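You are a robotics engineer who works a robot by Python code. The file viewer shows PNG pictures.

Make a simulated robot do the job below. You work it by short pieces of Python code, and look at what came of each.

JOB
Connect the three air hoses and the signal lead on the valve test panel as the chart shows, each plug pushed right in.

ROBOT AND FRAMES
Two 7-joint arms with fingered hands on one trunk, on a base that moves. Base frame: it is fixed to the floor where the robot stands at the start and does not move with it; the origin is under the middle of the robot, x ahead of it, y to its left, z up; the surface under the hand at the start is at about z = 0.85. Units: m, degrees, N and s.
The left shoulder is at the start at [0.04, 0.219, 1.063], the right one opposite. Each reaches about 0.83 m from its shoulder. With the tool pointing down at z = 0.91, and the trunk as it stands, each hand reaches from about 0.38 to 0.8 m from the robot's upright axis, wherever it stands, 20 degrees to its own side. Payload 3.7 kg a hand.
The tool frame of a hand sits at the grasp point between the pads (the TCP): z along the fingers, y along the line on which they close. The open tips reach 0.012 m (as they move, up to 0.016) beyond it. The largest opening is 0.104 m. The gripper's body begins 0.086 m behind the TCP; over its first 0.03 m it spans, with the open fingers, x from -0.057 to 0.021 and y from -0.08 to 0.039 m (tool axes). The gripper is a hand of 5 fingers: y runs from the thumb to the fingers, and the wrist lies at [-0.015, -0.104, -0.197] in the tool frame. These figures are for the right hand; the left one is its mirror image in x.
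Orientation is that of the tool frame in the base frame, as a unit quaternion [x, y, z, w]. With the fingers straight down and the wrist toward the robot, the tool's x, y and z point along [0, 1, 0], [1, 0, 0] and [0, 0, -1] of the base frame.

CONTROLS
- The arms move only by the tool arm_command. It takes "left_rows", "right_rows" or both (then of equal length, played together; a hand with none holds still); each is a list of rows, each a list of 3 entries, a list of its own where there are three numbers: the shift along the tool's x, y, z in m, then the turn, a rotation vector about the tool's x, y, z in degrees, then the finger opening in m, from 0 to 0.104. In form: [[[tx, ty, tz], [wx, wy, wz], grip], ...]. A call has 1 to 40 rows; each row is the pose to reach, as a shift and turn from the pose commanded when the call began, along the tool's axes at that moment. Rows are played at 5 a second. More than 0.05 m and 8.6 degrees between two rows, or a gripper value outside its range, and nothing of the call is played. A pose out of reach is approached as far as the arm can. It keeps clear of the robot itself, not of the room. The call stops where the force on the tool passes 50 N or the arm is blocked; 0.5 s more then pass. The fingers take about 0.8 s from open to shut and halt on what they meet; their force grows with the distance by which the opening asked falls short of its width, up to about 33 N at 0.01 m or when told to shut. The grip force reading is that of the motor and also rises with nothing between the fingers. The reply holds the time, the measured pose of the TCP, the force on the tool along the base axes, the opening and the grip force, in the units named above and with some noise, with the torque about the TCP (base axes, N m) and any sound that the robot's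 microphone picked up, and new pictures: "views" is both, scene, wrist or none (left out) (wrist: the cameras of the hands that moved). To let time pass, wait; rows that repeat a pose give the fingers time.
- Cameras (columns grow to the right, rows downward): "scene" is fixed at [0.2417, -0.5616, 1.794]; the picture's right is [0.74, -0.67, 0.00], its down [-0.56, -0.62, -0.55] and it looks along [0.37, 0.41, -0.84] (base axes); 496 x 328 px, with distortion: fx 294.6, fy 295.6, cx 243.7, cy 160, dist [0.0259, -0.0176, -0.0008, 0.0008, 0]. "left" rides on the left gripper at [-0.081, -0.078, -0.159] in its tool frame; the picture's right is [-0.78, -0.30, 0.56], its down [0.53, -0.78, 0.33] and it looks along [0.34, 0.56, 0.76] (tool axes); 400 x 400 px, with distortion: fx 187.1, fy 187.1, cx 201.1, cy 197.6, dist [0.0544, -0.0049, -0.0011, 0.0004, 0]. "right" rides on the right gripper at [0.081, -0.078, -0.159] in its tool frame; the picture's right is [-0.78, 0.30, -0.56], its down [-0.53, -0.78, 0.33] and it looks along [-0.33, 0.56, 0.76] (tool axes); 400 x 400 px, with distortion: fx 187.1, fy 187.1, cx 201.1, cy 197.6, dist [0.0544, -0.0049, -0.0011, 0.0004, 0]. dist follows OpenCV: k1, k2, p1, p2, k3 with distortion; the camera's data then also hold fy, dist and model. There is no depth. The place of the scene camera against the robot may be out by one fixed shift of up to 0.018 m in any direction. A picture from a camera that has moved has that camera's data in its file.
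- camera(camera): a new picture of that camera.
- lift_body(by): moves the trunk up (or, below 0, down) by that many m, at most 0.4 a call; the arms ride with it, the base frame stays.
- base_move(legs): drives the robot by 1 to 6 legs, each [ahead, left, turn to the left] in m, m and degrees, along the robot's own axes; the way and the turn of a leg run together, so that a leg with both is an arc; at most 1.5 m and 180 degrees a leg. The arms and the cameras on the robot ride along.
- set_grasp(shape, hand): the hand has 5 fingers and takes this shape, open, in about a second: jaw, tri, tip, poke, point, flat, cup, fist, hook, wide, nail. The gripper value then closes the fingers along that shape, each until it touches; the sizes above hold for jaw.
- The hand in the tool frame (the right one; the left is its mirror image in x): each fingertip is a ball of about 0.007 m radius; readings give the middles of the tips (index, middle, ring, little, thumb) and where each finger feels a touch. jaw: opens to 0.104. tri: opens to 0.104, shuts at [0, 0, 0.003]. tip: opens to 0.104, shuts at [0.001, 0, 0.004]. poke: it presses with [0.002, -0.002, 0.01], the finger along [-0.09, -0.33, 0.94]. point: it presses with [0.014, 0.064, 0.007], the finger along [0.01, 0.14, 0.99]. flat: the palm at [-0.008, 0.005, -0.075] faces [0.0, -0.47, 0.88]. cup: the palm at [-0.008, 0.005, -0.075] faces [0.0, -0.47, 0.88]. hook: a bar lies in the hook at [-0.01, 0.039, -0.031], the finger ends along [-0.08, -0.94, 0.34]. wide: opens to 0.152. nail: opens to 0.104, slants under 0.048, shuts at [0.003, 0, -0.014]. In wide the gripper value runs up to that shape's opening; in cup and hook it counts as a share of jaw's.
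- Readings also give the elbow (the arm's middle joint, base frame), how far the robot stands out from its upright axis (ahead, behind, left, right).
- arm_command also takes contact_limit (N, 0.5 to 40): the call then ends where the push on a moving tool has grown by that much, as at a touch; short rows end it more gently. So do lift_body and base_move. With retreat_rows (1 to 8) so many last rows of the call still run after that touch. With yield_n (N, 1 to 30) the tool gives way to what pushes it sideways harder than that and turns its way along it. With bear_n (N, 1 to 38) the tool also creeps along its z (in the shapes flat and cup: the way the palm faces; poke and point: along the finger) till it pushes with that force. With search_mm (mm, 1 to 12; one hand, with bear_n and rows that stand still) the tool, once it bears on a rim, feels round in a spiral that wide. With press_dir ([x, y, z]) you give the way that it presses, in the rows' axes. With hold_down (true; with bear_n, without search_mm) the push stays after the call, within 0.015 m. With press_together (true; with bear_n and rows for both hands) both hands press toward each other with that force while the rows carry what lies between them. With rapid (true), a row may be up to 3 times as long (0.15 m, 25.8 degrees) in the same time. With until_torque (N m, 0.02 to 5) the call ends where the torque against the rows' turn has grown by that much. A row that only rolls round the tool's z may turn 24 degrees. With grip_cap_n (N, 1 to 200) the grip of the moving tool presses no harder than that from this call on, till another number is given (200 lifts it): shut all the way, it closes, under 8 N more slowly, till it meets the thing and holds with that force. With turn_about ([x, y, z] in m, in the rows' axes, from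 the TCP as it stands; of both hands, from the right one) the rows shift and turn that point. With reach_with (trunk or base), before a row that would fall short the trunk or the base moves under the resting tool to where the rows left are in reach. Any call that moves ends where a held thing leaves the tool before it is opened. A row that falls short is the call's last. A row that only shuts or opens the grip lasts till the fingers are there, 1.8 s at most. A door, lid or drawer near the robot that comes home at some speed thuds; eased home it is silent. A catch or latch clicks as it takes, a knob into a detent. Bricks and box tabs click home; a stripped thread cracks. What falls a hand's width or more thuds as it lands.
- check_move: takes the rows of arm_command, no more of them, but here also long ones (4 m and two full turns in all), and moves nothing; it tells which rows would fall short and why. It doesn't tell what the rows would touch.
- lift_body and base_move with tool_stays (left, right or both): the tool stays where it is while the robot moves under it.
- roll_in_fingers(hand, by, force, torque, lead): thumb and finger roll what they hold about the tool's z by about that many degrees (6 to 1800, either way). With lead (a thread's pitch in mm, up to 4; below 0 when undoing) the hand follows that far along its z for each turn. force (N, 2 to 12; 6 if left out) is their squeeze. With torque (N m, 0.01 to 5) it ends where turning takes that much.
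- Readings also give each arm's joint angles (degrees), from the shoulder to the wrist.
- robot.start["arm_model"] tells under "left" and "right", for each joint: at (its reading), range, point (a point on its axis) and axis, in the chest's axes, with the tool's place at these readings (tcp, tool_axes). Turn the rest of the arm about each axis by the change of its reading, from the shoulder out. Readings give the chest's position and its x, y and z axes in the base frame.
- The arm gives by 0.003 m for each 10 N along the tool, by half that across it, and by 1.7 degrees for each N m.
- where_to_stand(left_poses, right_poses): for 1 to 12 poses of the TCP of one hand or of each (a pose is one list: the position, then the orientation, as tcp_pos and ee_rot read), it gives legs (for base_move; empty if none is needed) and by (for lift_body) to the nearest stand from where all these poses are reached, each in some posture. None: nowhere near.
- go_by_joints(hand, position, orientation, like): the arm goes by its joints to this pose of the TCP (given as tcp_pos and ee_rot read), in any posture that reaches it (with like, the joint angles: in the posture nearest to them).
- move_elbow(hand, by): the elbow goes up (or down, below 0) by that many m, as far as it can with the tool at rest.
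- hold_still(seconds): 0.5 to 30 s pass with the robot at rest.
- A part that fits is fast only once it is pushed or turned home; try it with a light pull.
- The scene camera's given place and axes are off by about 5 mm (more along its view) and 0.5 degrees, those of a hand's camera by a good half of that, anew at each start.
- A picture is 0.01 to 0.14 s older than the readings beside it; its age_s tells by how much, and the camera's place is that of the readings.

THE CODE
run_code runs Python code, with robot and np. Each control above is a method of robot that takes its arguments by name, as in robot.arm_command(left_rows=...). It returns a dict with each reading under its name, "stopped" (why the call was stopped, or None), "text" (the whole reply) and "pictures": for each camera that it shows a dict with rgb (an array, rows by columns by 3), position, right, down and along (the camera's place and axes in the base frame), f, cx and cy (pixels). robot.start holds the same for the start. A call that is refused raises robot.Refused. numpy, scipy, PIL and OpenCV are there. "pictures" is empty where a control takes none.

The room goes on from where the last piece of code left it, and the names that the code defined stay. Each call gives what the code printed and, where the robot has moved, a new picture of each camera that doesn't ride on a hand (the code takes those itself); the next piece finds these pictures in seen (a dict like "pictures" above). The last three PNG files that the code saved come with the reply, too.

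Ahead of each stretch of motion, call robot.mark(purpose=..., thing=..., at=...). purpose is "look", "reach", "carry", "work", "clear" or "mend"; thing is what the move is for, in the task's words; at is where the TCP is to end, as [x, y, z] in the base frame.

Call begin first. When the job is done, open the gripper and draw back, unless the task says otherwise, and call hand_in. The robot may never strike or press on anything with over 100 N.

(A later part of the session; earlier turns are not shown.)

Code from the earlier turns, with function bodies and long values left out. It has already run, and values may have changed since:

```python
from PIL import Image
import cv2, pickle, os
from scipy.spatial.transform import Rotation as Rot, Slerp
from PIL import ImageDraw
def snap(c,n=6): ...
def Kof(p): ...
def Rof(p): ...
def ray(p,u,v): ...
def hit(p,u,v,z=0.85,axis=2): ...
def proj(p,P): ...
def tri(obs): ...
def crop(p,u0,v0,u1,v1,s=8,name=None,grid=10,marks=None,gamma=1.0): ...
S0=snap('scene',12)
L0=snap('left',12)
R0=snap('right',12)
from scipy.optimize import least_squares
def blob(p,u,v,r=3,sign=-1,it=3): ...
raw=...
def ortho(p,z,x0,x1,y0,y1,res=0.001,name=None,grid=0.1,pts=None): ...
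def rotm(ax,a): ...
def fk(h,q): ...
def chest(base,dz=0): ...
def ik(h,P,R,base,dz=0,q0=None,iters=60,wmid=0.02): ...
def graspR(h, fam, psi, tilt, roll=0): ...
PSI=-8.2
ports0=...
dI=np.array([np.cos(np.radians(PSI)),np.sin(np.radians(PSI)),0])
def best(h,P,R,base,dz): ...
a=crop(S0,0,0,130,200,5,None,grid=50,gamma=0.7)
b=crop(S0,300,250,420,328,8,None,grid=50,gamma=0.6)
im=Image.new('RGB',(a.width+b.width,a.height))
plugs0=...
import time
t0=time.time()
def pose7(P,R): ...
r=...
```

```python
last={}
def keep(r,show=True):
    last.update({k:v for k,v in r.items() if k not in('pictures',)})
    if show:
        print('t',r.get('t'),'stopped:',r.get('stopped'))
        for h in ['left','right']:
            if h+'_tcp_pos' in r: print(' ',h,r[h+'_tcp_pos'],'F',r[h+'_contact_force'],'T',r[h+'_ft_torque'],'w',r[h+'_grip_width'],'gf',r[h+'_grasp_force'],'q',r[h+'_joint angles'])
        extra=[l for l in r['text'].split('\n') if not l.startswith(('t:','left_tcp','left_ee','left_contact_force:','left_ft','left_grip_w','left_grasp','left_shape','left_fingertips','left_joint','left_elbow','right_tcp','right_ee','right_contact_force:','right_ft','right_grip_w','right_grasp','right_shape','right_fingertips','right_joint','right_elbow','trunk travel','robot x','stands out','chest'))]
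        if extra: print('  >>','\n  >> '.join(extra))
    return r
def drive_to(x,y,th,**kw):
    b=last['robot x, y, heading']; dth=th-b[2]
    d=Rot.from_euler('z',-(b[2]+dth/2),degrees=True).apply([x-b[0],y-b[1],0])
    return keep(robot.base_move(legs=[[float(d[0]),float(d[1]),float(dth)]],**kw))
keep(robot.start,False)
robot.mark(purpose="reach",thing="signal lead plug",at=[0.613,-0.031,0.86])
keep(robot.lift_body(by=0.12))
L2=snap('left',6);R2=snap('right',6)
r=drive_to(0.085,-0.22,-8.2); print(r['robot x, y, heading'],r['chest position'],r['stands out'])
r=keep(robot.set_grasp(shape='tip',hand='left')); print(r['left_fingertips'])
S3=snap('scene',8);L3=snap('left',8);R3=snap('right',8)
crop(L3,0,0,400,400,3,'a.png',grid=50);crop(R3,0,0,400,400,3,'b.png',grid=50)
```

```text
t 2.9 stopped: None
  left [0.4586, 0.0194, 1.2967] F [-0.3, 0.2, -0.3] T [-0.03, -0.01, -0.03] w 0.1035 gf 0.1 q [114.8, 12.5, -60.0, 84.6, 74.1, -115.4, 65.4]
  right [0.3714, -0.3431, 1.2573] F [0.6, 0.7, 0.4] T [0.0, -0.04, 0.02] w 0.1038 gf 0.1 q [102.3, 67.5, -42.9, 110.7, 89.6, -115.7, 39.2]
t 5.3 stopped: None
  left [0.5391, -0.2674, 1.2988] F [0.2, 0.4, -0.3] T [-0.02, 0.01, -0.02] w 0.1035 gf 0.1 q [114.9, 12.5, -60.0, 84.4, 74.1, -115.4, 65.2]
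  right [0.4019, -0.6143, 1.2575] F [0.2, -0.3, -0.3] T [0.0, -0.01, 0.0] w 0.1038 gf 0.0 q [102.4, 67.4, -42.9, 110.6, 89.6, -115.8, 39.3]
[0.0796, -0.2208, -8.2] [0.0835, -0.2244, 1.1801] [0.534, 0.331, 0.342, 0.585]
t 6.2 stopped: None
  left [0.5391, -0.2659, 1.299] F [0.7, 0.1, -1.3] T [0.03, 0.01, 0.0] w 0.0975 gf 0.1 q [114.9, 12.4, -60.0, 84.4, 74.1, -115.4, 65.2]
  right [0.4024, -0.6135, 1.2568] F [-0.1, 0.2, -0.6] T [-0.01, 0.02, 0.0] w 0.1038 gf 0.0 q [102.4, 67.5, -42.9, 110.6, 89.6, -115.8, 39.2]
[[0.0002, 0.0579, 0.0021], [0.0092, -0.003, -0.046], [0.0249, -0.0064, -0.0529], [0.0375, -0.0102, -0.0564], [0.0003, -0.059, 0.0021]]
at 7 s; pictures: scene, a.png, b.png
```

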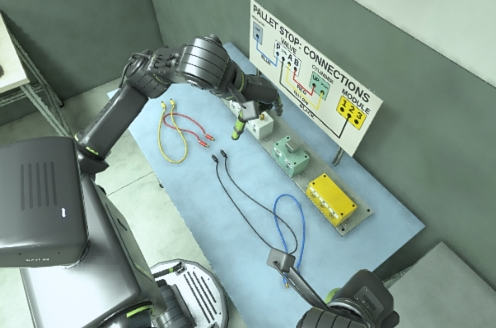

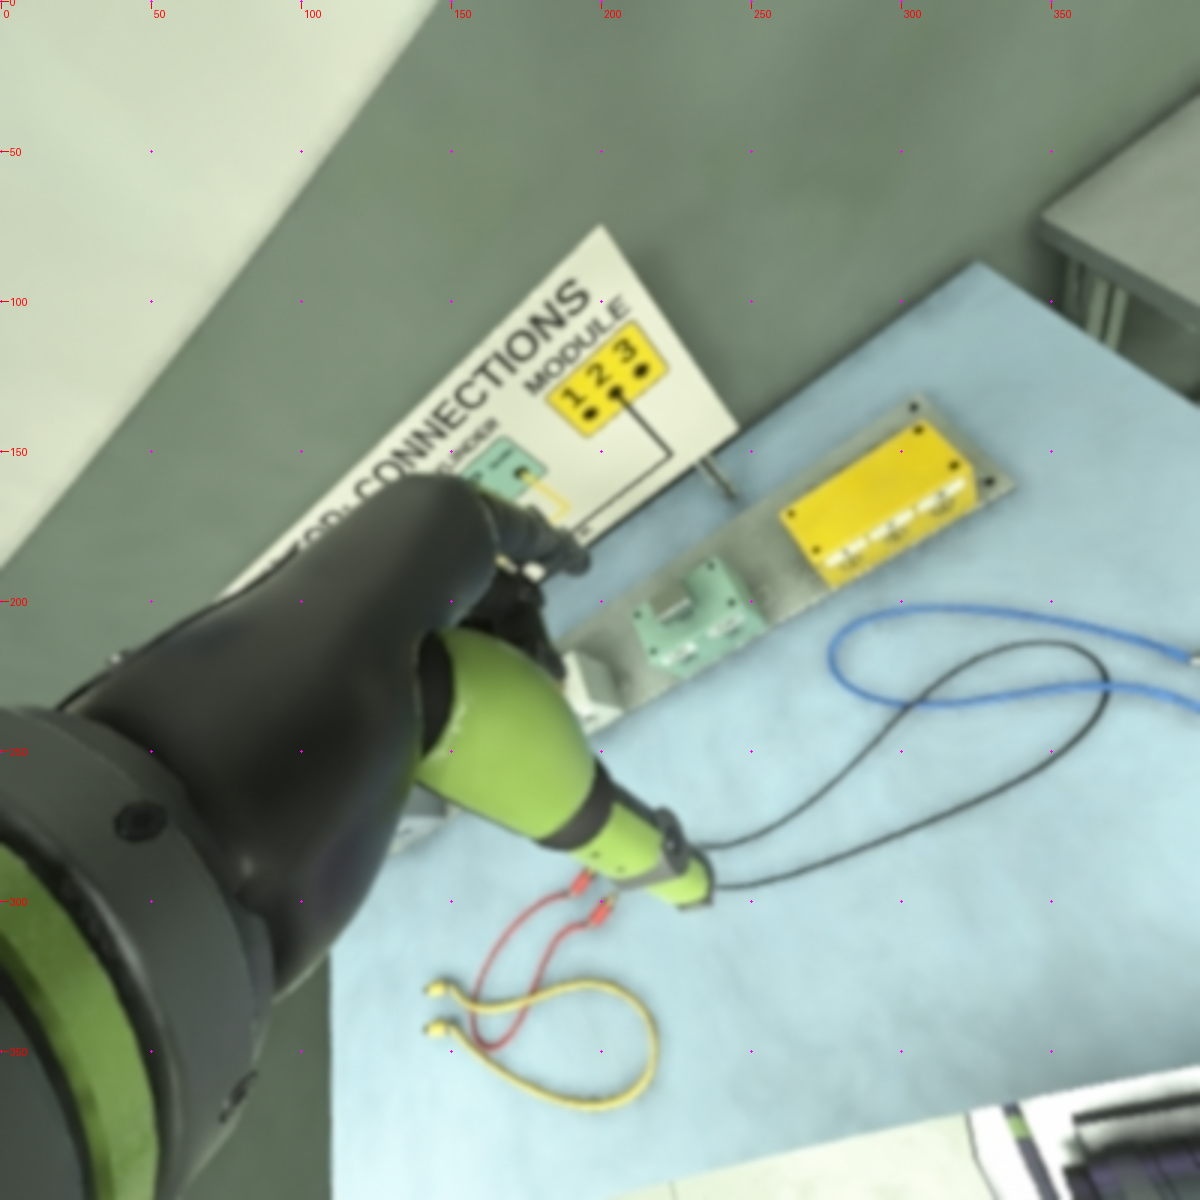

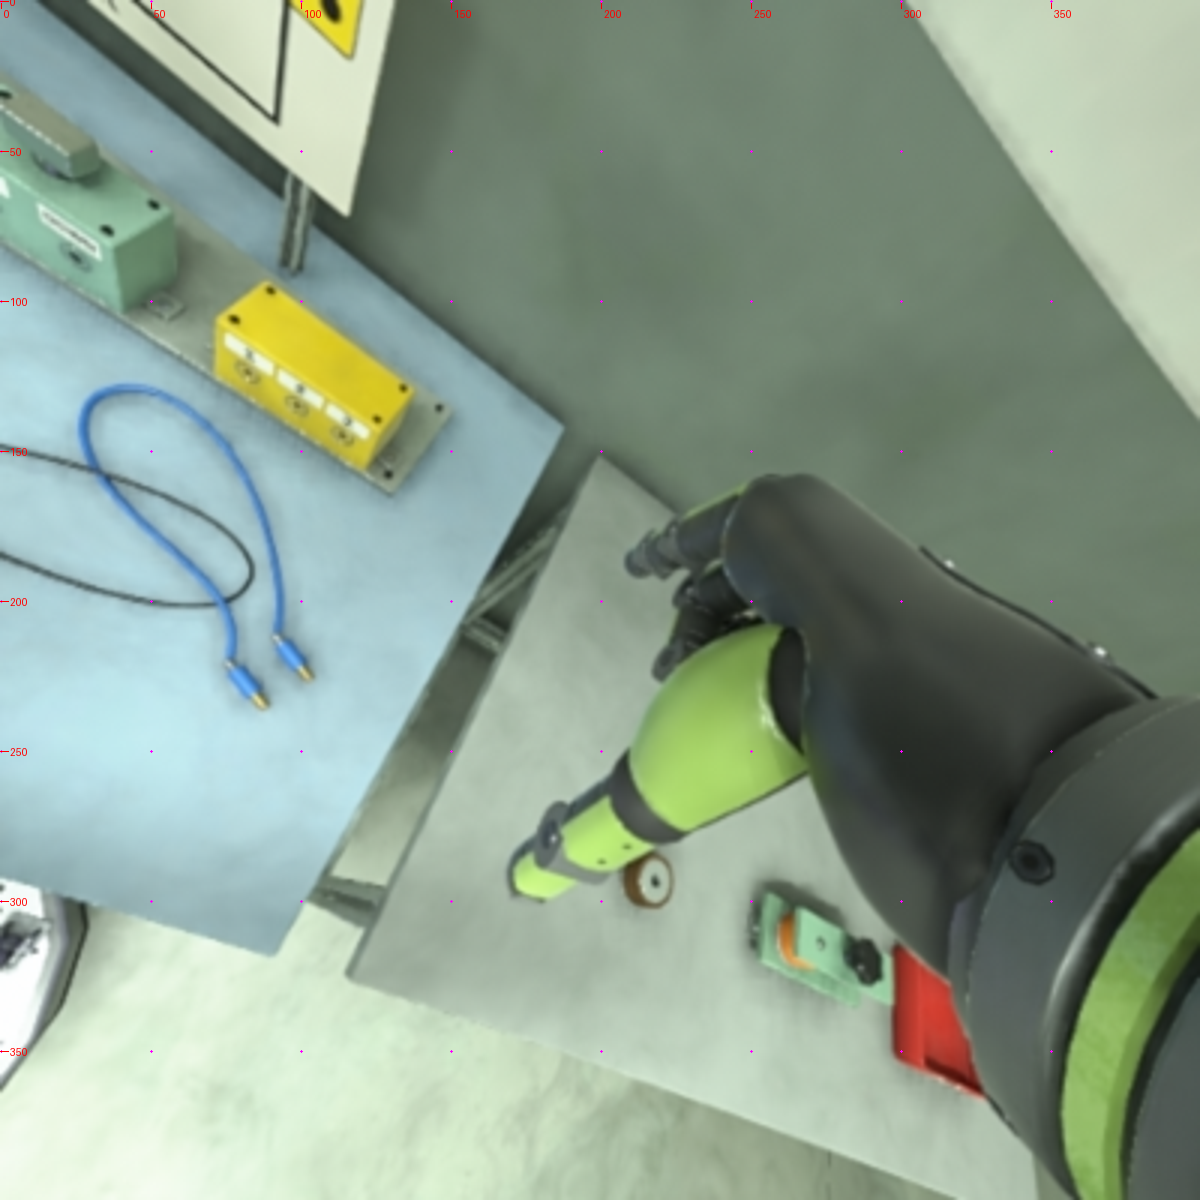

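```python
views={'S0':('scene',S0),'L0':('left',L0),'R0':('right',R0),'L2':('left',L2),'R2':('right',R2),'L3':('left',L3),'R3':('right',R3)}
corr={c:np.zeros(6) for c in ['scene','left','right']}
def fixed(c,p,x=None,y=None):
    x=corr[c] if x is None else x
    if y is not None: x=x+y
    R=Rof(p); U,_,Vt=np.linalg.svd(R); R=U@Vt
    q=dict(p); q['position']=p['position']+R.T@x[:3]
    R2_=Rot.from_rotvec(x[3:]).as_matrix()@R
    q['right'],q['down'],q['along']=R2_; return q
vcorr={}
def V(n): c,p=views[n]; return fixed(c,p,None,vcorr.get(n))
obs={}
for k in ['g_fl','g_bl','g_fr','g_br','y_fl','y_bl','UP','DOWN','B','A','P','cP','cC','c1','c3']:
    for c,uv in raw[k].items(): obs[(k,c)]=(np.array(uv),0.3)
del obs[('g_br','S0')]; del obs[('P','R0')]
def addobs(k,n,u,v,r=2,s=0.3,ref=True):
    obs[(k,n)]=(np.array(blob(views[n][1],u,v,r) if ref else (u,v)),s)
addobs('y_fr','S0',341.5,213.6);addobs('y_br','S0',353,205.2);addobs('p_fr','S0',342.6,229.2);addobs('p_br','S0',368.1,209.9)
addobs('y_fr','R3',125.3,139.2);addobs('y_br','R3',134,128.7);addobs('p_fr','R3',129,157.5);addobs('p_br','R3',145.8,135.6)
addobs('y_fr','L3',317.7,154.7);addobs('y_br','L3',305.7,142.7);addobs('p_fr','L3',329.3,160);addobs('p_br','L3',304,135.2)
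addobs('M2','R0',211.6,166);addobs('M1','R0',201.1,156.3);addobs('M2','R3',98.3,134.3);addobs('M1','R3',82.3,123.5)
addobs('COIL','R0',63.5,22.9);addobs('COIL','L0',214.8,165,ref=False,s=0.7)
LM={}
faceports=['OUT','P','COIL','A','B','UP','DOWN','M1','M2','M3']
face=np.array([0.7515,-8.2,0.906])  # x at y=-0.055, psi, z
def bundle(verbose=True):
    global face
    names=sorted({k for k,n in obs if sum(1 for kk,_ in obs if kk==k)>=2 or (k in faceports and k in LM)})
    for k in names:
        if k not in LM: LM[k]=tri([(V(n),*o[0]) for (kk,n),o in obs.items() if kk==k])[0]
    vn=[n for n in views if any(nn==n for _,nn in obs) and views[n][0]!='scene']
    idx={k:i for i,k in enumerate(names)}
    byv={n:[(idx[k],o[0],o[1]) for (k,nn),o in obs.items() if nn==n and k in idx] for n in views}
    byv={n:(np.array([a[0] for a in l]),np.array([a[1] for a in l]),np.array([a[2] for a in l])) for n,l in byv.items() if l}
    x0=np.r_[corr['scene'],corr['left'],corr['right'],face,np.concatenate([vcorr.get(n,np.zeros(6)) for n in vn]),np.concatenate([LM[k] for k in names])]
    sg=np.r_[[0.012]*3,[0.009]*3,([0.003]*3+[0.005]*3)*2]; sv=np.array([0.0004]*3+[0.001]*3)
    fp=[idx[k] for k in faceports if k in idx]
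    def unpack(x): return dict(scene=x[:6],left=x[6:12],right=x[12:18]),x[18:21],dict(zip(vn,x[21:21+6*len(vn)].reshape(-1,6))),x[21+6*len(vn):].reshape(-1,3)
    def res(x):
        cc,f,vc,X=unpack(x); out=[x[:18]/sg]+[vc[n]/sv for n in vn]
        nrm=np.array([np.cos(np.radians(f[1])),np.sin(np.radians(f[1]))])
        out.append(((X[fp,:2]-[f[0],-0.055])@nrm)/0.0005); out.append((X[fp,2]-f[2])/0.0004)
        for n,(ii,uv,s) in byv.items():
            c,p=views[n]; e=(proj(fixed(c,p,cc[c],vc.get(n)),X[ii])-uv)/s[:,None]
            e=e.ravel(); out.append(np.sign(e)*np.sqrt(2*4*(np.sqrt(1+e*e/4)-1)))
        return np.concatenate(out)
    sol=least_squares(res,x0,x_scale=np.r_[np.full(19,0.001),0.1,np.full(len(x0)-20,0.001)],method='lm',max_nfev=20*len(x0))
    cc,face,vc,X=unpack(sol.x); corr.update(cc); vcorr.update(vc)
    for k in names: LM[k]=X[idx[k]]
    cov=np.linalg.inv(sol.jac.T@sol.jac); sd=np.sqrt(np.diag(cov))
    if verbose:
        print('cost',2*sol.cost,'n',len(sol.fun)-len(x0),'face',face,sd[18:21])
        for i,c in enumerate(corr): print(c,np.round(corr[c][:3]*1e3,1),np.round(np.degrees(corr[c][3:]),2),'sd',np.round(sd[6*i:6*i+3]*1e3,1))
        for k in faceports:
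            if k in idx: print(k,LM[k],np.round(unpack(sd)[3][idx[k]]*1e3,1))
        for (k,n),o in obs.items():
            if k in idx:
                e=proj(V(n),LM[k])[0]-o[0]
                if np.abs(e).max()>3*o[1]: print('  outlier',k,n,e)
bundle()
def showlm(n,name,s=3,box=(0,0,400,400),grid=50):
    p=V(n); ks=[k for k in LM if (LM[k]-p['position'])@p['along']>0.02]; uv=proj(p,np.array([LM[k] for k in ks]))
    im=crop(p,*box,s,None,grid=grid); d=ImageDraw.Draw(im)
    for k,(u,v) in zip(ks,uv):
        x=(u-box[0]+.5)*s;y=(v-box[1]+.5)*s
        if -10<x<im.width+10 and -10<y<im.height+10: d.ellipse([x-2,y-2,x+2,y+2],outline=(255,0,0)); d.text((x+8,y+4),k,fill=(255,0,0))
    im.save(name)
showlm('L2','a.png');showlm('R2','b.png')
```

```text
cost 8.210700071978405 n 50 face [ 0.7544 -7.8032  0.9028] [0.0037 0.2211 0.0031]
scene [-4.5  1.9 -7.8] [ 0.07 -0.12  0.12] sd [6.  5.9 3.8]
left [ 0.1 -0.2  3. ] [0.09 0.12 0.01] sd [2.6 2.5 2.3]
right [ 1.4  1.  -2. ] [0.03 0.02 0.04] sd [2.5 2.5 2.3]
COIL [0.7683 0.0462 0.9028] [4.  3.4 3.1]
A [ 0.7615 -0.003   0.9027] [3.9 3.2 3.1]
B [ 0.7547 -0.0525  0.9028] [3.8 3.1 3.1]
UP [ 0.735  -0.1956  0.9028] [3.6 2.8 3.1]
DOWN [ 0.7269 -0.255   0.9027] [3.5 2.9 3.1]
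M1 [ 0.7087 -0.3885  0.9028] [3.4 2.9 3.1]
M2 [ 0.7026 -0.433   0.9028] [3.4 2.9 3.1]
at 7 s; pictures: a.png, b.png
```

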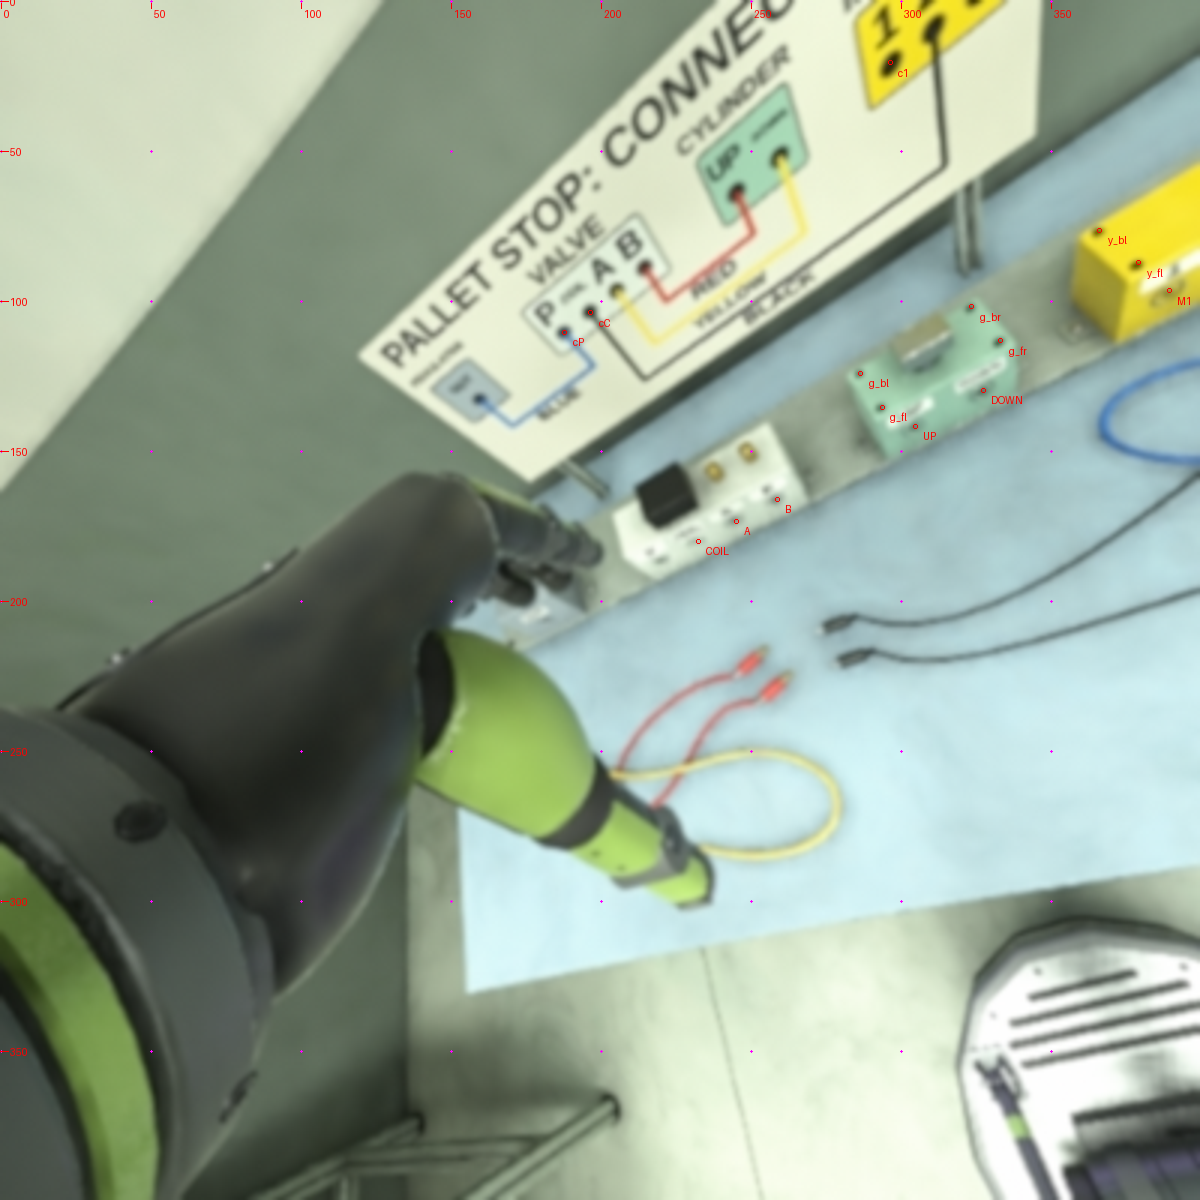

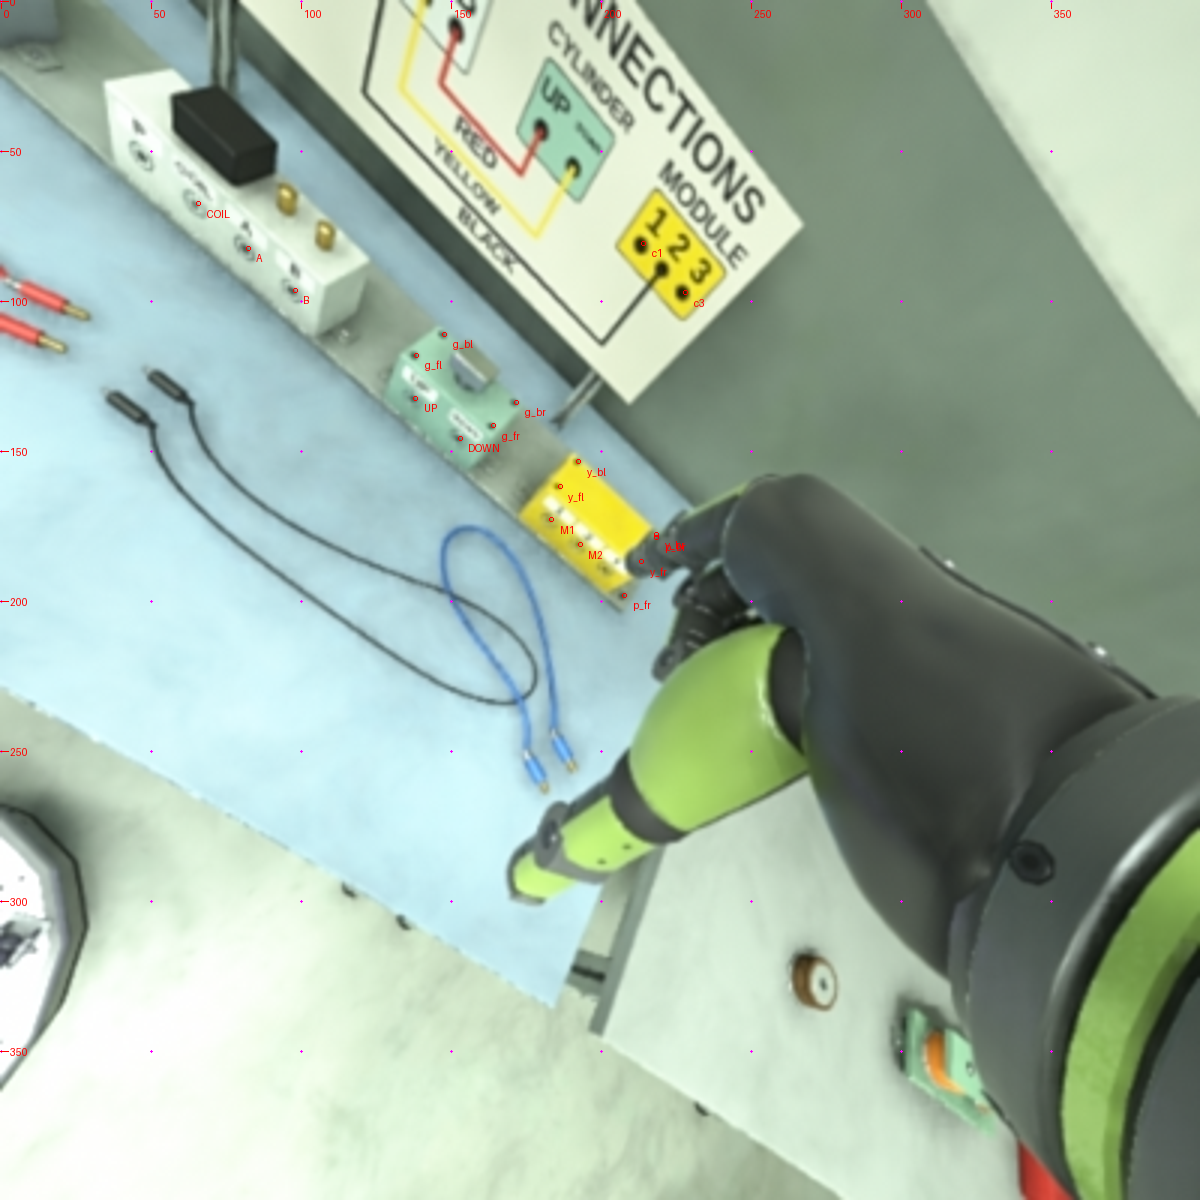

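```python
def autoobs(n,keys,r=2,s=0.3,maxd=2.5):
    p=V(n)
    for k in keys:
        if k not in LM: continue
        u,v=proj(p,LM[k])[0]
        if not(3<u<p['rgb'].shape[1]-4 and 3<v<p['rgb'].shape[0]-4): continue
        b=np.array(blob(p,u,v,r))
        if np.hypot(*(b-[u,v]))<maxd: obs[(k,n)]=(b,s)
        else: print('skip',k,n,b-[u,v])
gs=['g_fl','g_bl','g_fr','g_br']; ys=['y_fl','y_bl','y_fr','y_br']
autoobs('L2',gs+['y_fl','y_bl','cP','cC','c1','UP','DOWN','A','B'])
autoobs('R2',gs+['y_fl','y_bl','c1','c3','UP','DOWN','A','B','M1','M2'])
autoobs('L3',gs+['y_fl','y_bl','c1','c3'])
autoobs('R3',['g_fr','g_br','y_fl','y_bl','DOWN'])
addobs('P','R2',47,51.7)
bundle()
# ---------- motion helpers
MOUNT={}
for h in ['left','right']:
    Rt=Rot.from_quat(robot.start[h+'_ee_rot']).as_matrix(); p=views[h[0].upper()+'0'][1]
    U,_,Vt=np.linalg.svd(Rof(p)); MOUNT[h]=(Rt.T@(p['position']-np.array(robot.start[h+'_tcp_pos'])),Rt.T@(U@Vt).T); print(h,MOUNT[h])
def cur(h): return np.array(last[h+'_tcp_pos']),Rot.from_quat(last[h+'_ee_rot']).as_matrix()
gripcmd={'left':0.104,'right':0.104}
def bez(pts,s):
    pts=[np.array(p,float) for p in pts]
    while len(pts)>1: pts=[a*(1-s)+b*s for a,b in zip(pts[:-1],pts[1:])]
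    return pts[0]
def ramp(s,a,b):
    t=np.clip((s-a)/(b-a),0,1); return t*t*(3-2*t)*0.5+0.5*t
def plan(h,P1,R1=None,g=None,via=(),rs=(0,1),gs=(0,1),v=0.035,w=7.0,n=None,Rvia=None,start=None):
    P0,R0_=start if start is not None else cur(h); R1=R0_ if R1 is None else R1; g0=gripcmd[h]; g=g0 if g is None else g
    Rl=[R0_]+([] if Rvia is None else list(Rvia))+[R1]
    rr=Rot.from_matrix(Rl); seg=np.r_[0,np.cumsum((rr[:-1].inv()*rr[1:]).magnitude()+1e-6)]
    sl=Slerp(seg/seg[-1],rr)
    ss=np.linspace(0,1,401); Ps=np.array([bez([P0,*via,P1],s) for s in ss]); Rs=sl(ramp(ss,*rs))
    c=np.maximum(np.linalg.norm(np.diff(Ps,axis=0),axis=1)/v,np.degrees((Rs[:-1].inv()*Rs[1:]).magnitude())/w)+1e-9
    C=np.r_[0,np.cumsum(c)]
    if n is None: n=max(int(np.ceil(C[-1]+1.9)),2) if C[-1]>1.5 else max(1,int(np.ceil(C[-1]*1.5)))
    wts=np.ones(n)
    if n>=4: wts[[0,-1]]=0.35; wts[[1,-2]]=0.75
    sk=np.interp(np.cumsum(wts)/wts.sum()*C[-1],C,ss); sk[-1]=1
    return [(bez([P0,*via,P1],s),sl(ramp(s,*rs)).as_matrix(),float(g0+(g-g0)*np.clip((s-gs[0])/(gs[1]-gs[0]),0,1))) for s in sk]
def torows(h,poses):
    P0,R0_=cur(h)
    return [[[float(a) for a in R0_.T@(P-P0)],[float(a) for a in np.degrees(Rot.from_matrix(R0_.T@R).as_rotvec())],float(np.clip(g,0,0.104))] for P,R,g in poses]
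def chk(h,poses):
    r=robot.check_move(**{h+'_rows':torows(h,poses)}); print(len(poses),'rows:',r['text']); return r
def run(h,poses,other=None,show=True,**kw):
    a={h+'_rows':torows(h,poses)}
    if other is not None:
        o='left' if h=='right' else 'right'; n=max(len(poses),len(other))
        poses=poses+[poses[-1]]*(n-len(poses)); other=other+[other[-1]]*(n-len(other))
        a={h+'_rows':torows(h,poses),o+'_rows':torows(o,other)}; gripcmd[o]=other[-1][2]
    r=robot.arm_command(**a,**kw); gripcmd[h]=poses[-1][2]; keep(r,show)
    P,R=cur(h)
    if show: print('  err',np.round((P-poses[-1][0])*1e3,1),np.round(np.degrees(Rot.from_matrix(R@poses[-1][1].T).as_rotvec()),1),'elbow',r[h+'_elbow'])
    return r
def look(c,n=None,k=6):
    n=n or c[0].upper()+str(len(views)+10); views[n]=(c,snap(c,k)); return n
for k in ['bk1','bk2','rd1t','rd2t']: print(k,tri([(V(c),*raw[k][c]) for c in raw[k]]))
TILT=38
Rg=graspR('left','L',85,TILT); Pg=np.array([0.612,-0.031,0.857])
pre=Pg-Rg[:,2]*0.03+np.array([0,0,0.045])
path=plan('left',pre,Rg,0.03,via=[pre+np.array([-0.02,-0.08,0.15])],gs=(0.2,0.9))
chk('left',path)
```

```text
cost 32.33682699176552 n 133 face [ 0.7543 -7.8032  0.9012] [0.0033 0.1723 0.0026]
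scene [-6.6  4.8 -6.7] [-0.05 -0.23  0.15] sd [5.7 5.1 3.1]
left [-0.3 -0.1  2.4] [0.21 0.04 0.09] sd [2.4 2.4 2.2]
right [ 1.5  2.  -1.8] [-0.   -0.    0.02] sd [2.3 2.3 2.2]
P [0.7751 0.0964 0.9012] [3.5 3.2 2.7]
COIL [0.7684 0.047  0.9012] [3.5 3.1 2.7]
A [ 0.7616 -0.0023  0.9012] [3.4 2.9 2.7]
B [ 0.7548 -0.0518  0.9012] [3.3 2.9 2.7]
UP [ 0.7349 -0.1955  0.9011] [3.2 2.7 2.6]
DOWN [ 0.7268 -0.2551  0.9011] [3.1 2.7 2.6]
M1 [ 0.7087 -0.3886  0.9012] [3.1 2.7 2.6]
M2 [ 0.7026 -0.433   0.9012] [3.1 2.7 2.6]
left (array([-0.0825, -0.079 , -0.1594]), array([[-0.778 ,  0.5311,  0.3356],
       [-0.292 , -0.7787,  0.5553],
       [ 0.5563,  0.3341,  0.7609]]))
right (array([ 0.0801, -0.0777, -0.1577]), array([[-0.7763, -0.534 , -0.3349],
       [ 0.2948, -0.7773,  0.5558],
       [-0.5571,  0.3328,  0.7608]]))
bk1 (array([ 0.6087, -0.0334,  0.8622]), [array([-0.22,  0.05]), array([0.61, 0.06]), array([-0.2 ,  0.12])])
bk2 (array([ 0.5708, -0.0273,  0.8606]), [array([-0.22,  0.08]), array([ 0.71, -0.04]), array([-0.22,  0.16])])
rd1t (array([0.6272, 0.0442, 0.8557]), [array([ 0.05, -0.16]), array([-0.85, -0.36]), array([0.18, 0.09])])
rd2t (array([0.589 , 0.034 , 0.8558]), [array([-0.03, -0.17]), array([-0.52, -0.18]), array([0.07, 0.1 ])])
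15 rows: every row is in reach
left fingertips at the last pose, as now bent (base frame): [[0.667, -0.054, 0.924], [0.604, -0.072, 0.968], [0.6, -0.063, 0.984], [0.6, -0.059, 0.996], [0.549, -0.044, 0.924]]
at 9 s; pictures: scene
```

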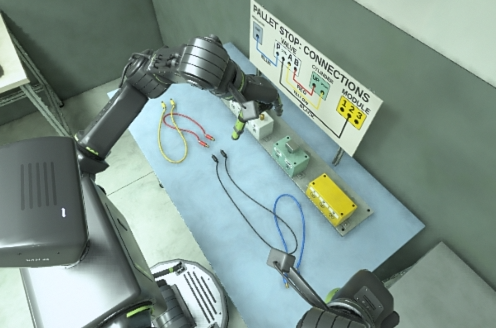

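```python
robot.mark(purpose="reach",thing="signal lead plug",at=[0.61,-0.033,0.86])
r=run('left',path); print(r['left_fingertips'])
n=look('left'); print(n); showlm(n,'a.png')
ortho(V(n),0.857,0.54,0.68,-0.10,0.10,0.00015,'b.png',grid=0.02)
```

```text
t 12.7 stopped: None
  left [0.6058, -0.0516, 0.9239] F [0.5, -0.1, -0.1] T [0.01, 0.02, 0.01] w 0.0309 gf 0.0 q [95.2, 35.4, -114.0, 111.5, 42.5, -96.3, 71.9]
  right [0.4026, -0.6139, 1.2566] F [0.3, 0.6, 0.9] T [0.0, 0.04, 0.01] w 0.1038 gf 0.1 q [102.3, 67.6, -42.8, 110.5, 89.6, -115.7, 39.0]
  >> left joints allow a turn about the tool's z of: [190.0, -110.0]
  err [-4.6 -2.2 -1.7] [-0.2  0.  -0.3] elbow [0.4404, 0.1177, 1.1971]
[[0.0001, 0.0222, 0.0033], [0.0081, -0.0041, -0.0471], [0.0248, -0.0066, -0.0559], [0.0356, -0.0081, -0.0618], [-0.0002, -0.0224, 0.0031]]
L17
at 13 s; pictures: scene, a.png, b.png
```

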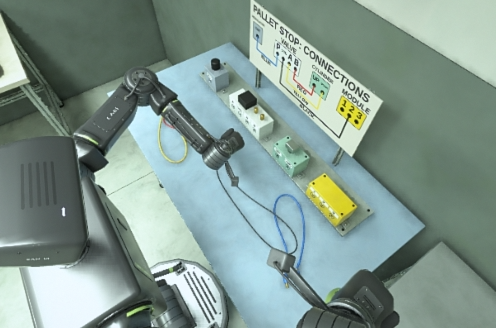

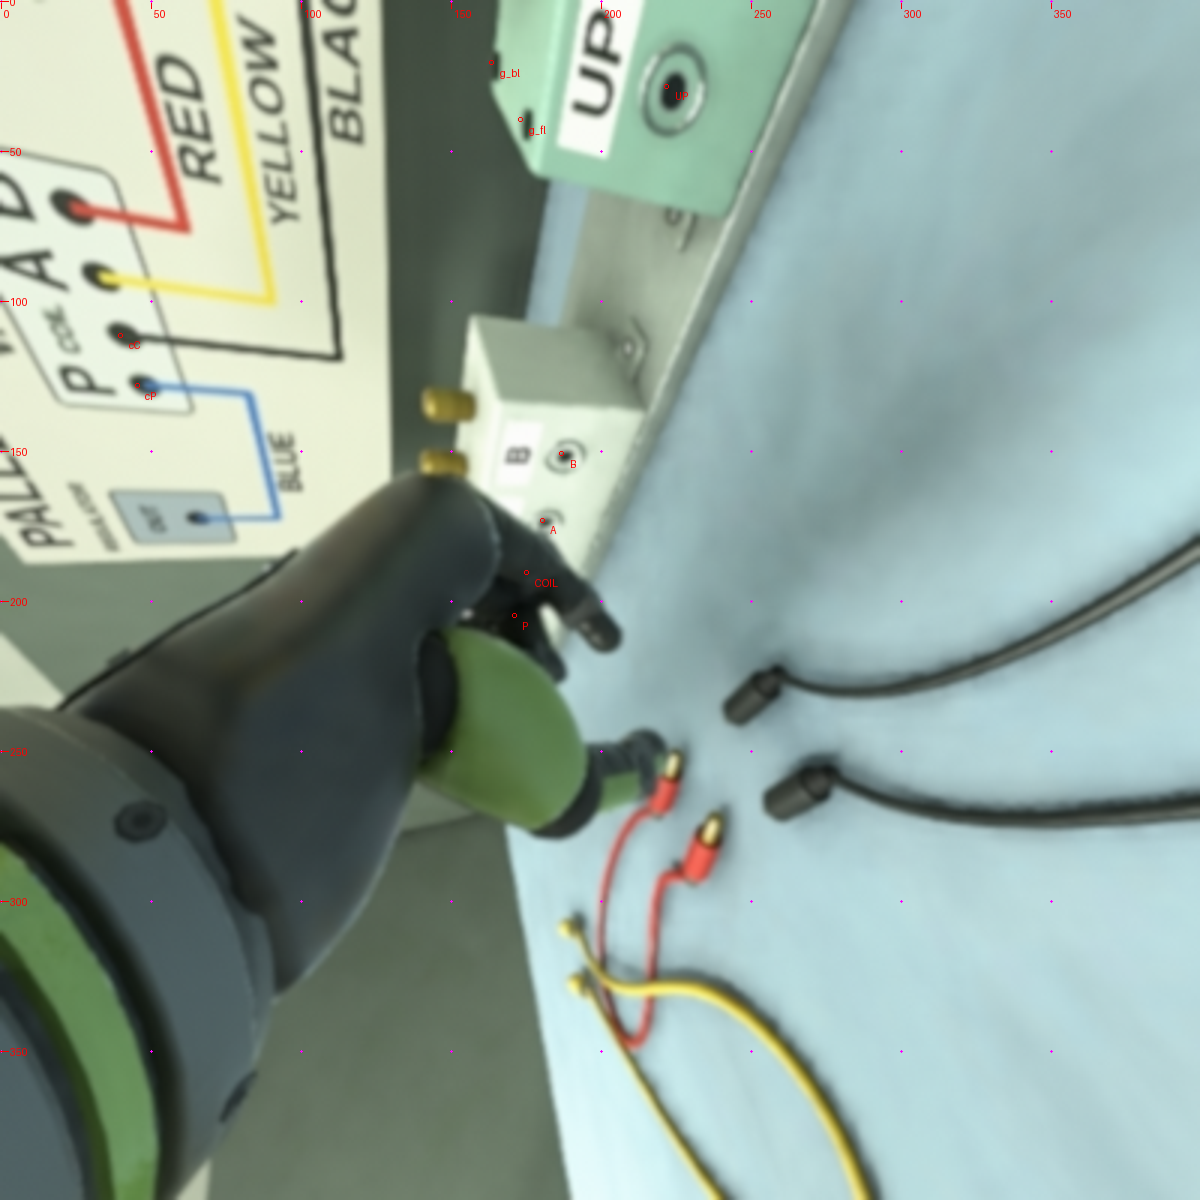

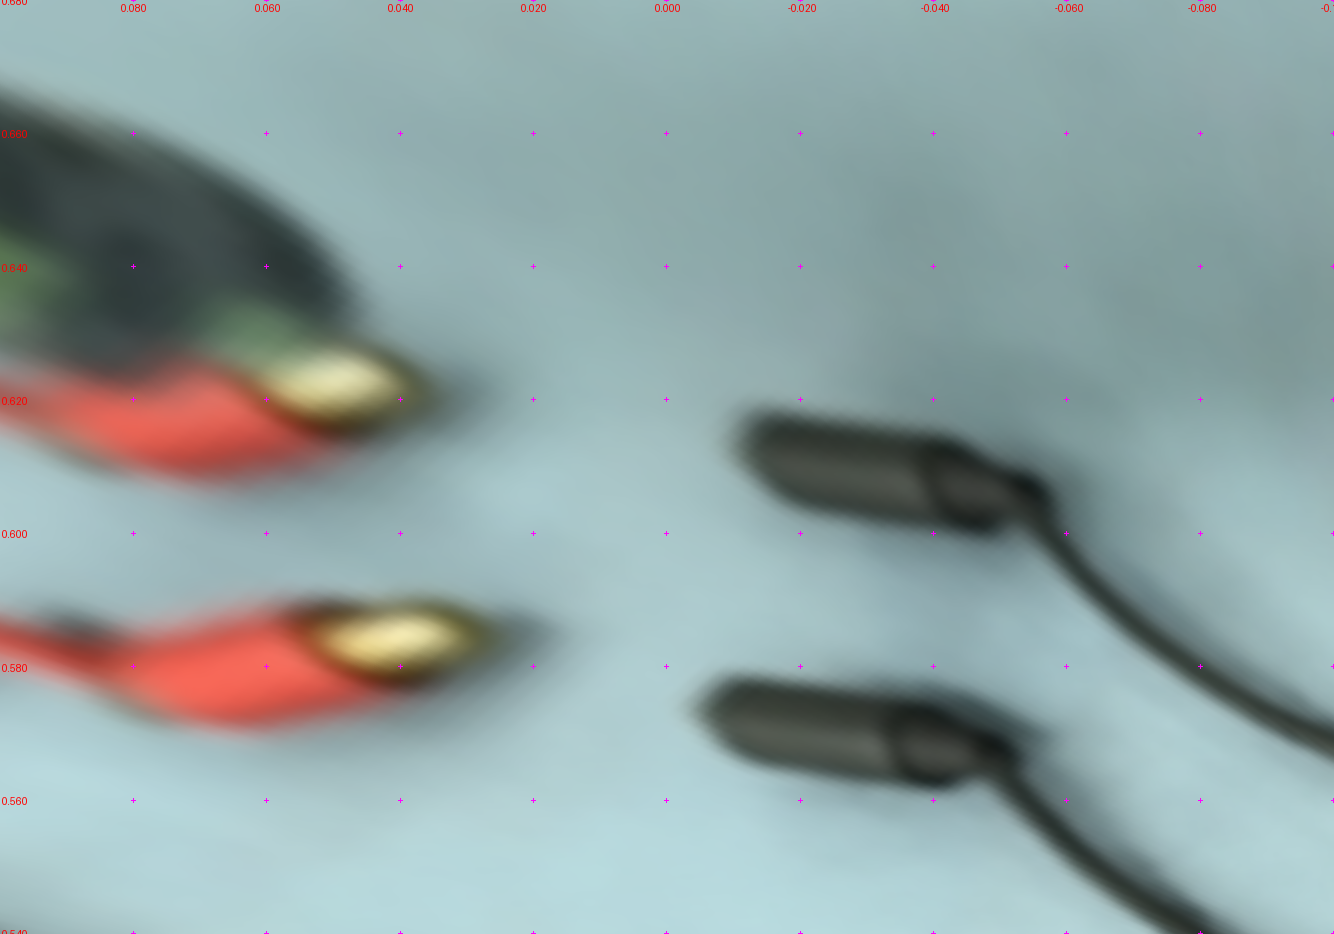

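```python
a=crop(V('L17'),205,8,245,55,20,None,grid=5); b=crop(V('L17'),170,135,205,182,20,None,grid=5)
im=Image.new('RGB',(a.width+b.width,a.height)); im.paste(a,(0,0)); im.paste(b,(a.width,0)); im.save('a.png')
crop(V('L17'),180,195,290,300,10,'b.png',gamma=0.7)
addobs('UP','L17',224.3,30.5,r=8);addobs('B','L17',188,151.5,r=3);addobs('g_fl','L17',175.3,41,r=6,s=0.5)
bundle()
```

```text
cost 33.85947153642133 n 139 face [ 0.7537 -7.7449  0.9004] [0.0029 0.1648 0.0016]
scene [-7.   3.4 -6. ] [-0.01 -0.17  0.15] sd [5.7 4.9 2.9]
left [-2.   0.2  2.9] [ 0.35 -0.    0.07] sd [1.8 2.2 1.6]
right [ 0.4  1.6 -2. ] [-0.02  0.06  0.08] sd [2.  2.1 1.9]
P [0.7746 0.0988 0.9004] [3.1 1.7 1.6]
COIL [0.7679 0.0494 0.9004] [3.  1.7 1.6]
A [ 0.7612 -0.0001  0.9004] [3.  1.6 1.6]
B [ 0.7544 -0.0495  0.9004] [2.9 1.6 1.6]
UP [ 0.7347 -0.1934  0.9003] [2.8 1.6 1.6]
DOWN [ 0.7266 -0.2531  0.9003] [2.7 1.7 1.6]
M1 [ 0.7086 -0.3866  0.9004] [2.7 1.8 1.6]
M2 [ 0.7026 -0.431   0.9004] [2.7 1.9 1.6]
at 13 s; pictures: a.png, b.png
```

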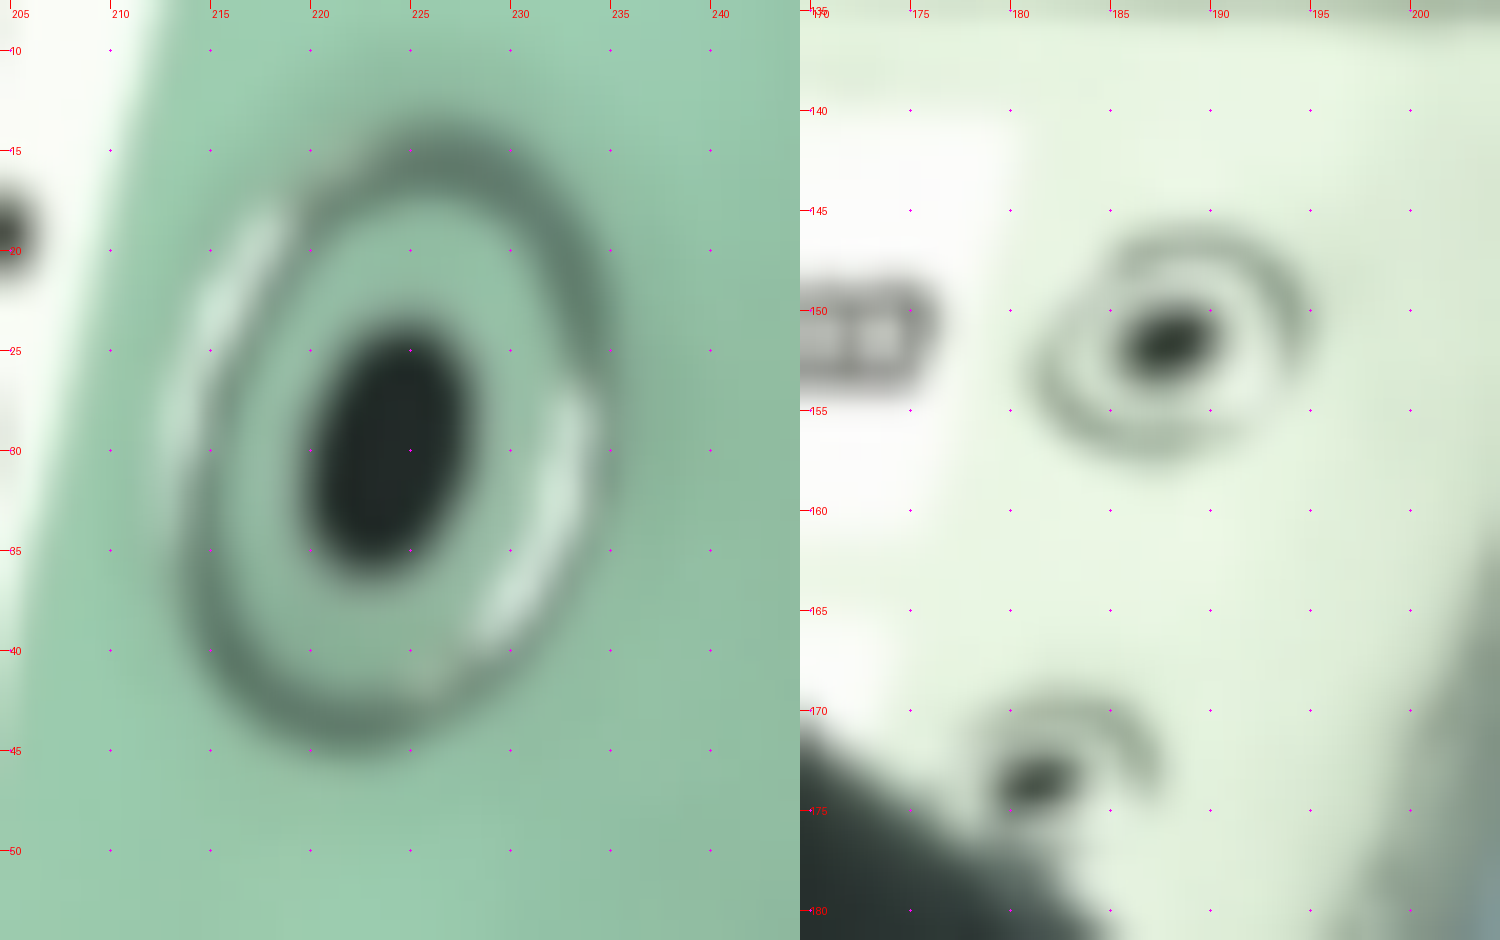

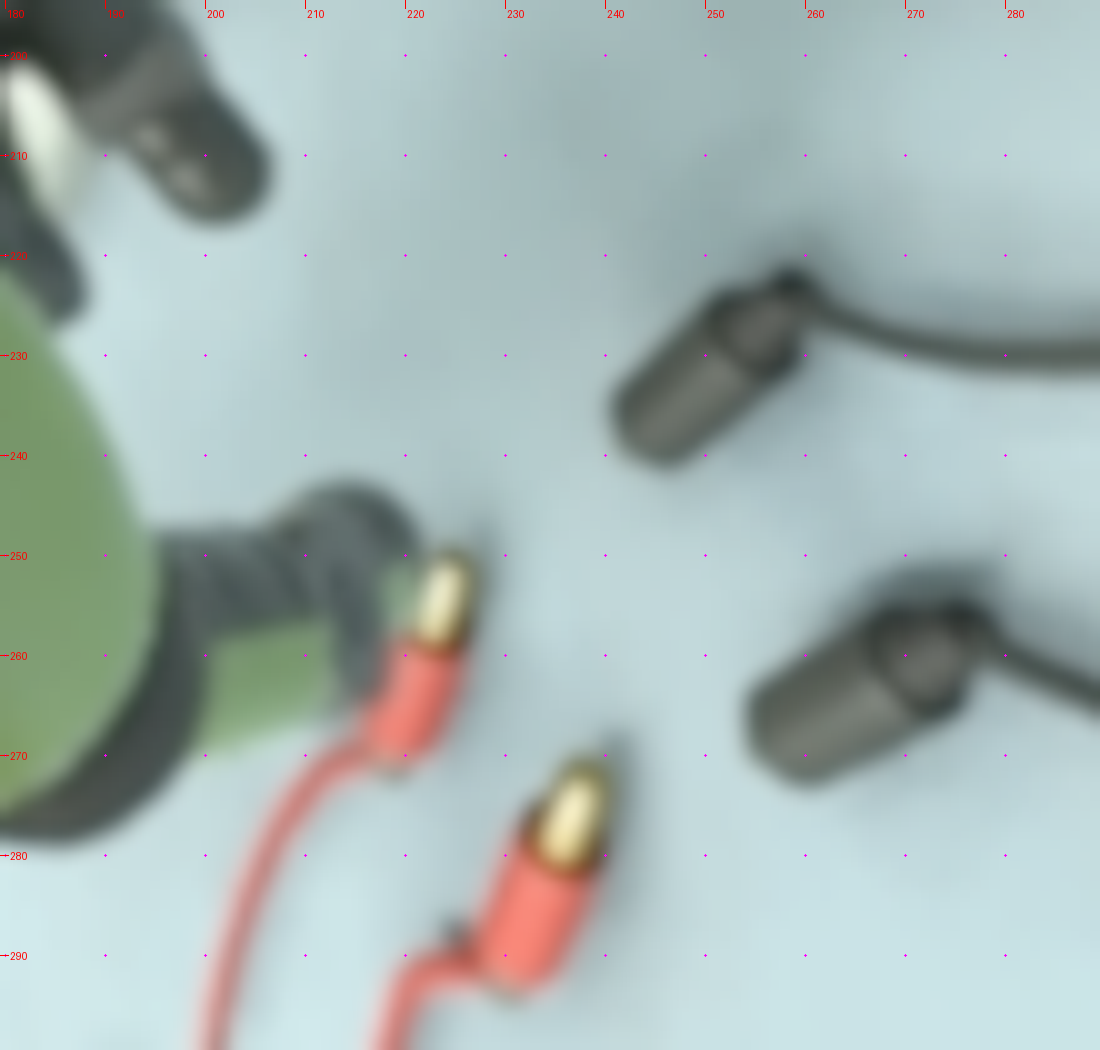

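```python
from scipy.ndimage import map_coordinates, gaussian_filter
from scipy.optimize import minimize
def perp(d):
    a=np.cross(d,[0,0,1.]) if abs(d[2])<0.9 else np.cross(d,[1.,0,0]); a/=np.linalg.norm(a); return a,np.cross(d,a)
TH=np.linspace(0,2*np.pi,40,endpoint=False)
def circ(c,d,r):
    a,b=perp(d); return c+r*(np.outer(np.cos(TH),a)+np.outer(np.sin(TH),b))
def hull(p,C,d,s0,s1,r):
    uv=proj(p,np.vstack([circ(C+d*s0,d,r),circ(C+d*s1,d,r)])).astype(np.float32)
    return cv2.convexHull(uv)[:,0].astype(float)
def dirv(psi,el=0): return np.array([np.cos(np.radians(psi))*np.cos(np.radians(el)),np.sin(np.radians(psi))*np.cos(np.radians(el)),np.sin(np.radians(el))])
GEO={'black':dict(r=0.006,L=0.028,pr=0.003,pl=0.009,fr=0.004,fl=0.010),'hose':dict(r=0.007,L=0.030,pr=0.004,pl=0.018,fr=0.004,fl=0.010)}
def parts(g): return [(-g['L']/2,g['L']/2,g['r']),(g['L']/2,g['L']/2+g['pl'],g['pr']),(-g['L']/2-g['fl'],-g['L']/2,g['fr'])]
def overlay(n,C,d,g,half=25,s=10,gamma=0.7,extra=None,cen=None):
    p=V(n) if isinstance(n,str) else n; u,v=proj(p,C)[0] if cen is None else cen; H,W=p['rgb'].shape[:2]
    u0=int(np.clip(u-half,0,W-2*half));v0=int(np.clip(v-half,0,H-2*half))
    im=crop(p,u0,v0,u0+2*half,v0+2*half,s,None,grid=10,gamma=gamma,marks=None if extra is None else proj(p,np.array(extra))); dr=ImageDraw.Draw(im)
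    for s0,s1,r in parts(g):
        h=hull(p,C,d,s0,s1,r); h=(h-[u0,v0]+.5)*s; dr.line([tuple(a) for a in h]+[tuple(h[0])],fill=(255,0,255))
    h=(proj(p,circ(C-d*g['L']/2,d,g['r']))-[u0,v0]+.5)*s; dr.line([tuple(a) for a in h]+[tuple(h[0])],fill=(0,255,0))
    return im
def sheet(ims,name,cols=3):
    w=max(i.width for i in ims);h=max(i.height for i in ims);rows=(len(ims)+cols-1)//cols
    S=Image.new('RGB',(w*min(cols,len(ims)),h*rows))
    for i,a in enumerate(ims): S.paste(a,((i%cols)*w,(i//cols)*h))
    S.save(name)
def feat(p,col):
    a=p['rgb']; r,g,b=a[...,0],a[...,1],a[...,2]
    return {'black':-(g+b)/2,'red':r-(g+b)/2,'yellow':(r+g)/2-b,'blue':b-r}[col]
def edgescore(p,F,C,d,g,N=60,sides=False):
    h=hull(p,C,d,-g['L']/2,g['L']/2,g['r']); hc=np.vstack([h,h[:1]]); L=np.r_[0,np.cumsum(np.linalg.norm(np.diff(hc,axis=0),axis=1))]
    t=np.linspace(0,L[-1],N,endpoint=False)
    f=lambda t:np.stack([np.interp(t%L[-1],L,hc[:,0]),np.interp(t%L[-1],L,hc[:,1])],1)
    q=f(t); tg=f(t+0.3)-f(t-0.3); nr=np.stack([tg[:,1],-tg[:,0]],1); nr/=np.linalg.norm(nr,axis=1)[:,None]
    nr*=np.sign(((q-h.mean(0))*nr).sum(1))[:,None]
    S=lambda x:map_coordinates(F,[x[:,1],x[:,0]],order=1,mode='nearest')
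    return np.mean(S(q-0.7*nr)-S(q+0.7*nr))
def fitplug(ns,C,psi,col,fitz=False,fitgeo=False,wts=None):
    g0=GEO['black' if col=='black' else 'hose']; ps=[V(n) for n in ns]; Fs=[gaussian_filter(feat(p,col),0.4) for p in ps]
    wts=wts or [np.clip(0.3/np.linalg.norm(p['position']-C),0.2,2) for p in ps]
    def un(x):
        g=dict(g0)
        if fitgeo: g['r']+=x[4]*5e-4; g['L']+=x[5]*1e-3
        return np.array(C)+np.array([x[0],x[1],x[3] if fitz else 0])*1e-3,psi+3*x[2],g
    def f(x):
        c,ps_,g=un(x); return -sum(w*edgescore(p,F,c,dirv(ps_),g) for p,F,w in zip(ps,Fs,wts))+1e-3*np.sum(x**2)
    b=min((minimize(f,x0,method='Nelder-Mead',options=dict(initial_simplex=np.vstack([x0,x0+np.eye(6)*1.5]),xatol=0.02,fatol=0.01,maxfev=600)) for x0 in [np.zeros(6),np.r_[2,0,0,0,0,0.],np.r_[-2,0,0,0,0,0.]]),key=lambda s:s.fun)
    return (*un(b.x),-b.fun)
ns=['L17','R0','L0','R2','L2','S0']
for C,psi in [([0.611,-0.027,0.856],85),([0.572,-0.021,0.856],85)]:
    c,ps_,g,sc=fitplug(ns,np.array(C),psi,'black',True,True); print(c,ps_,g,sc)
    if C[0]>0.6: bk1=(c,ps_,g)
sheet([overlay(n,bk1[0],dirv(bk1[1]),bk1[2],half=20,s=12) for n in ns],'a.png')
```

```text
[ 0.6094 -0.0306  0.8583] 81.4630163668174 {'r': np.float64(0.006624867426489416), 'L': np.float64(0.025337428055795357), 'pr': 0.003, 'pl': 0.009, 'fr': 0.004, 'fl': 0.01} 173.73286963011859
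[ 0.5703 -0.0257  0.8585] 82.02338601255921 {'r': np.float64(0.006577170204392591), 'L': np.float64(0.025152385741262866), 'pr': 0.003, 'pl': 0.009, 'fr': 0.004, 'fl': 0.01} 186.28337954820367
at 13 s; pictures: a.png
```

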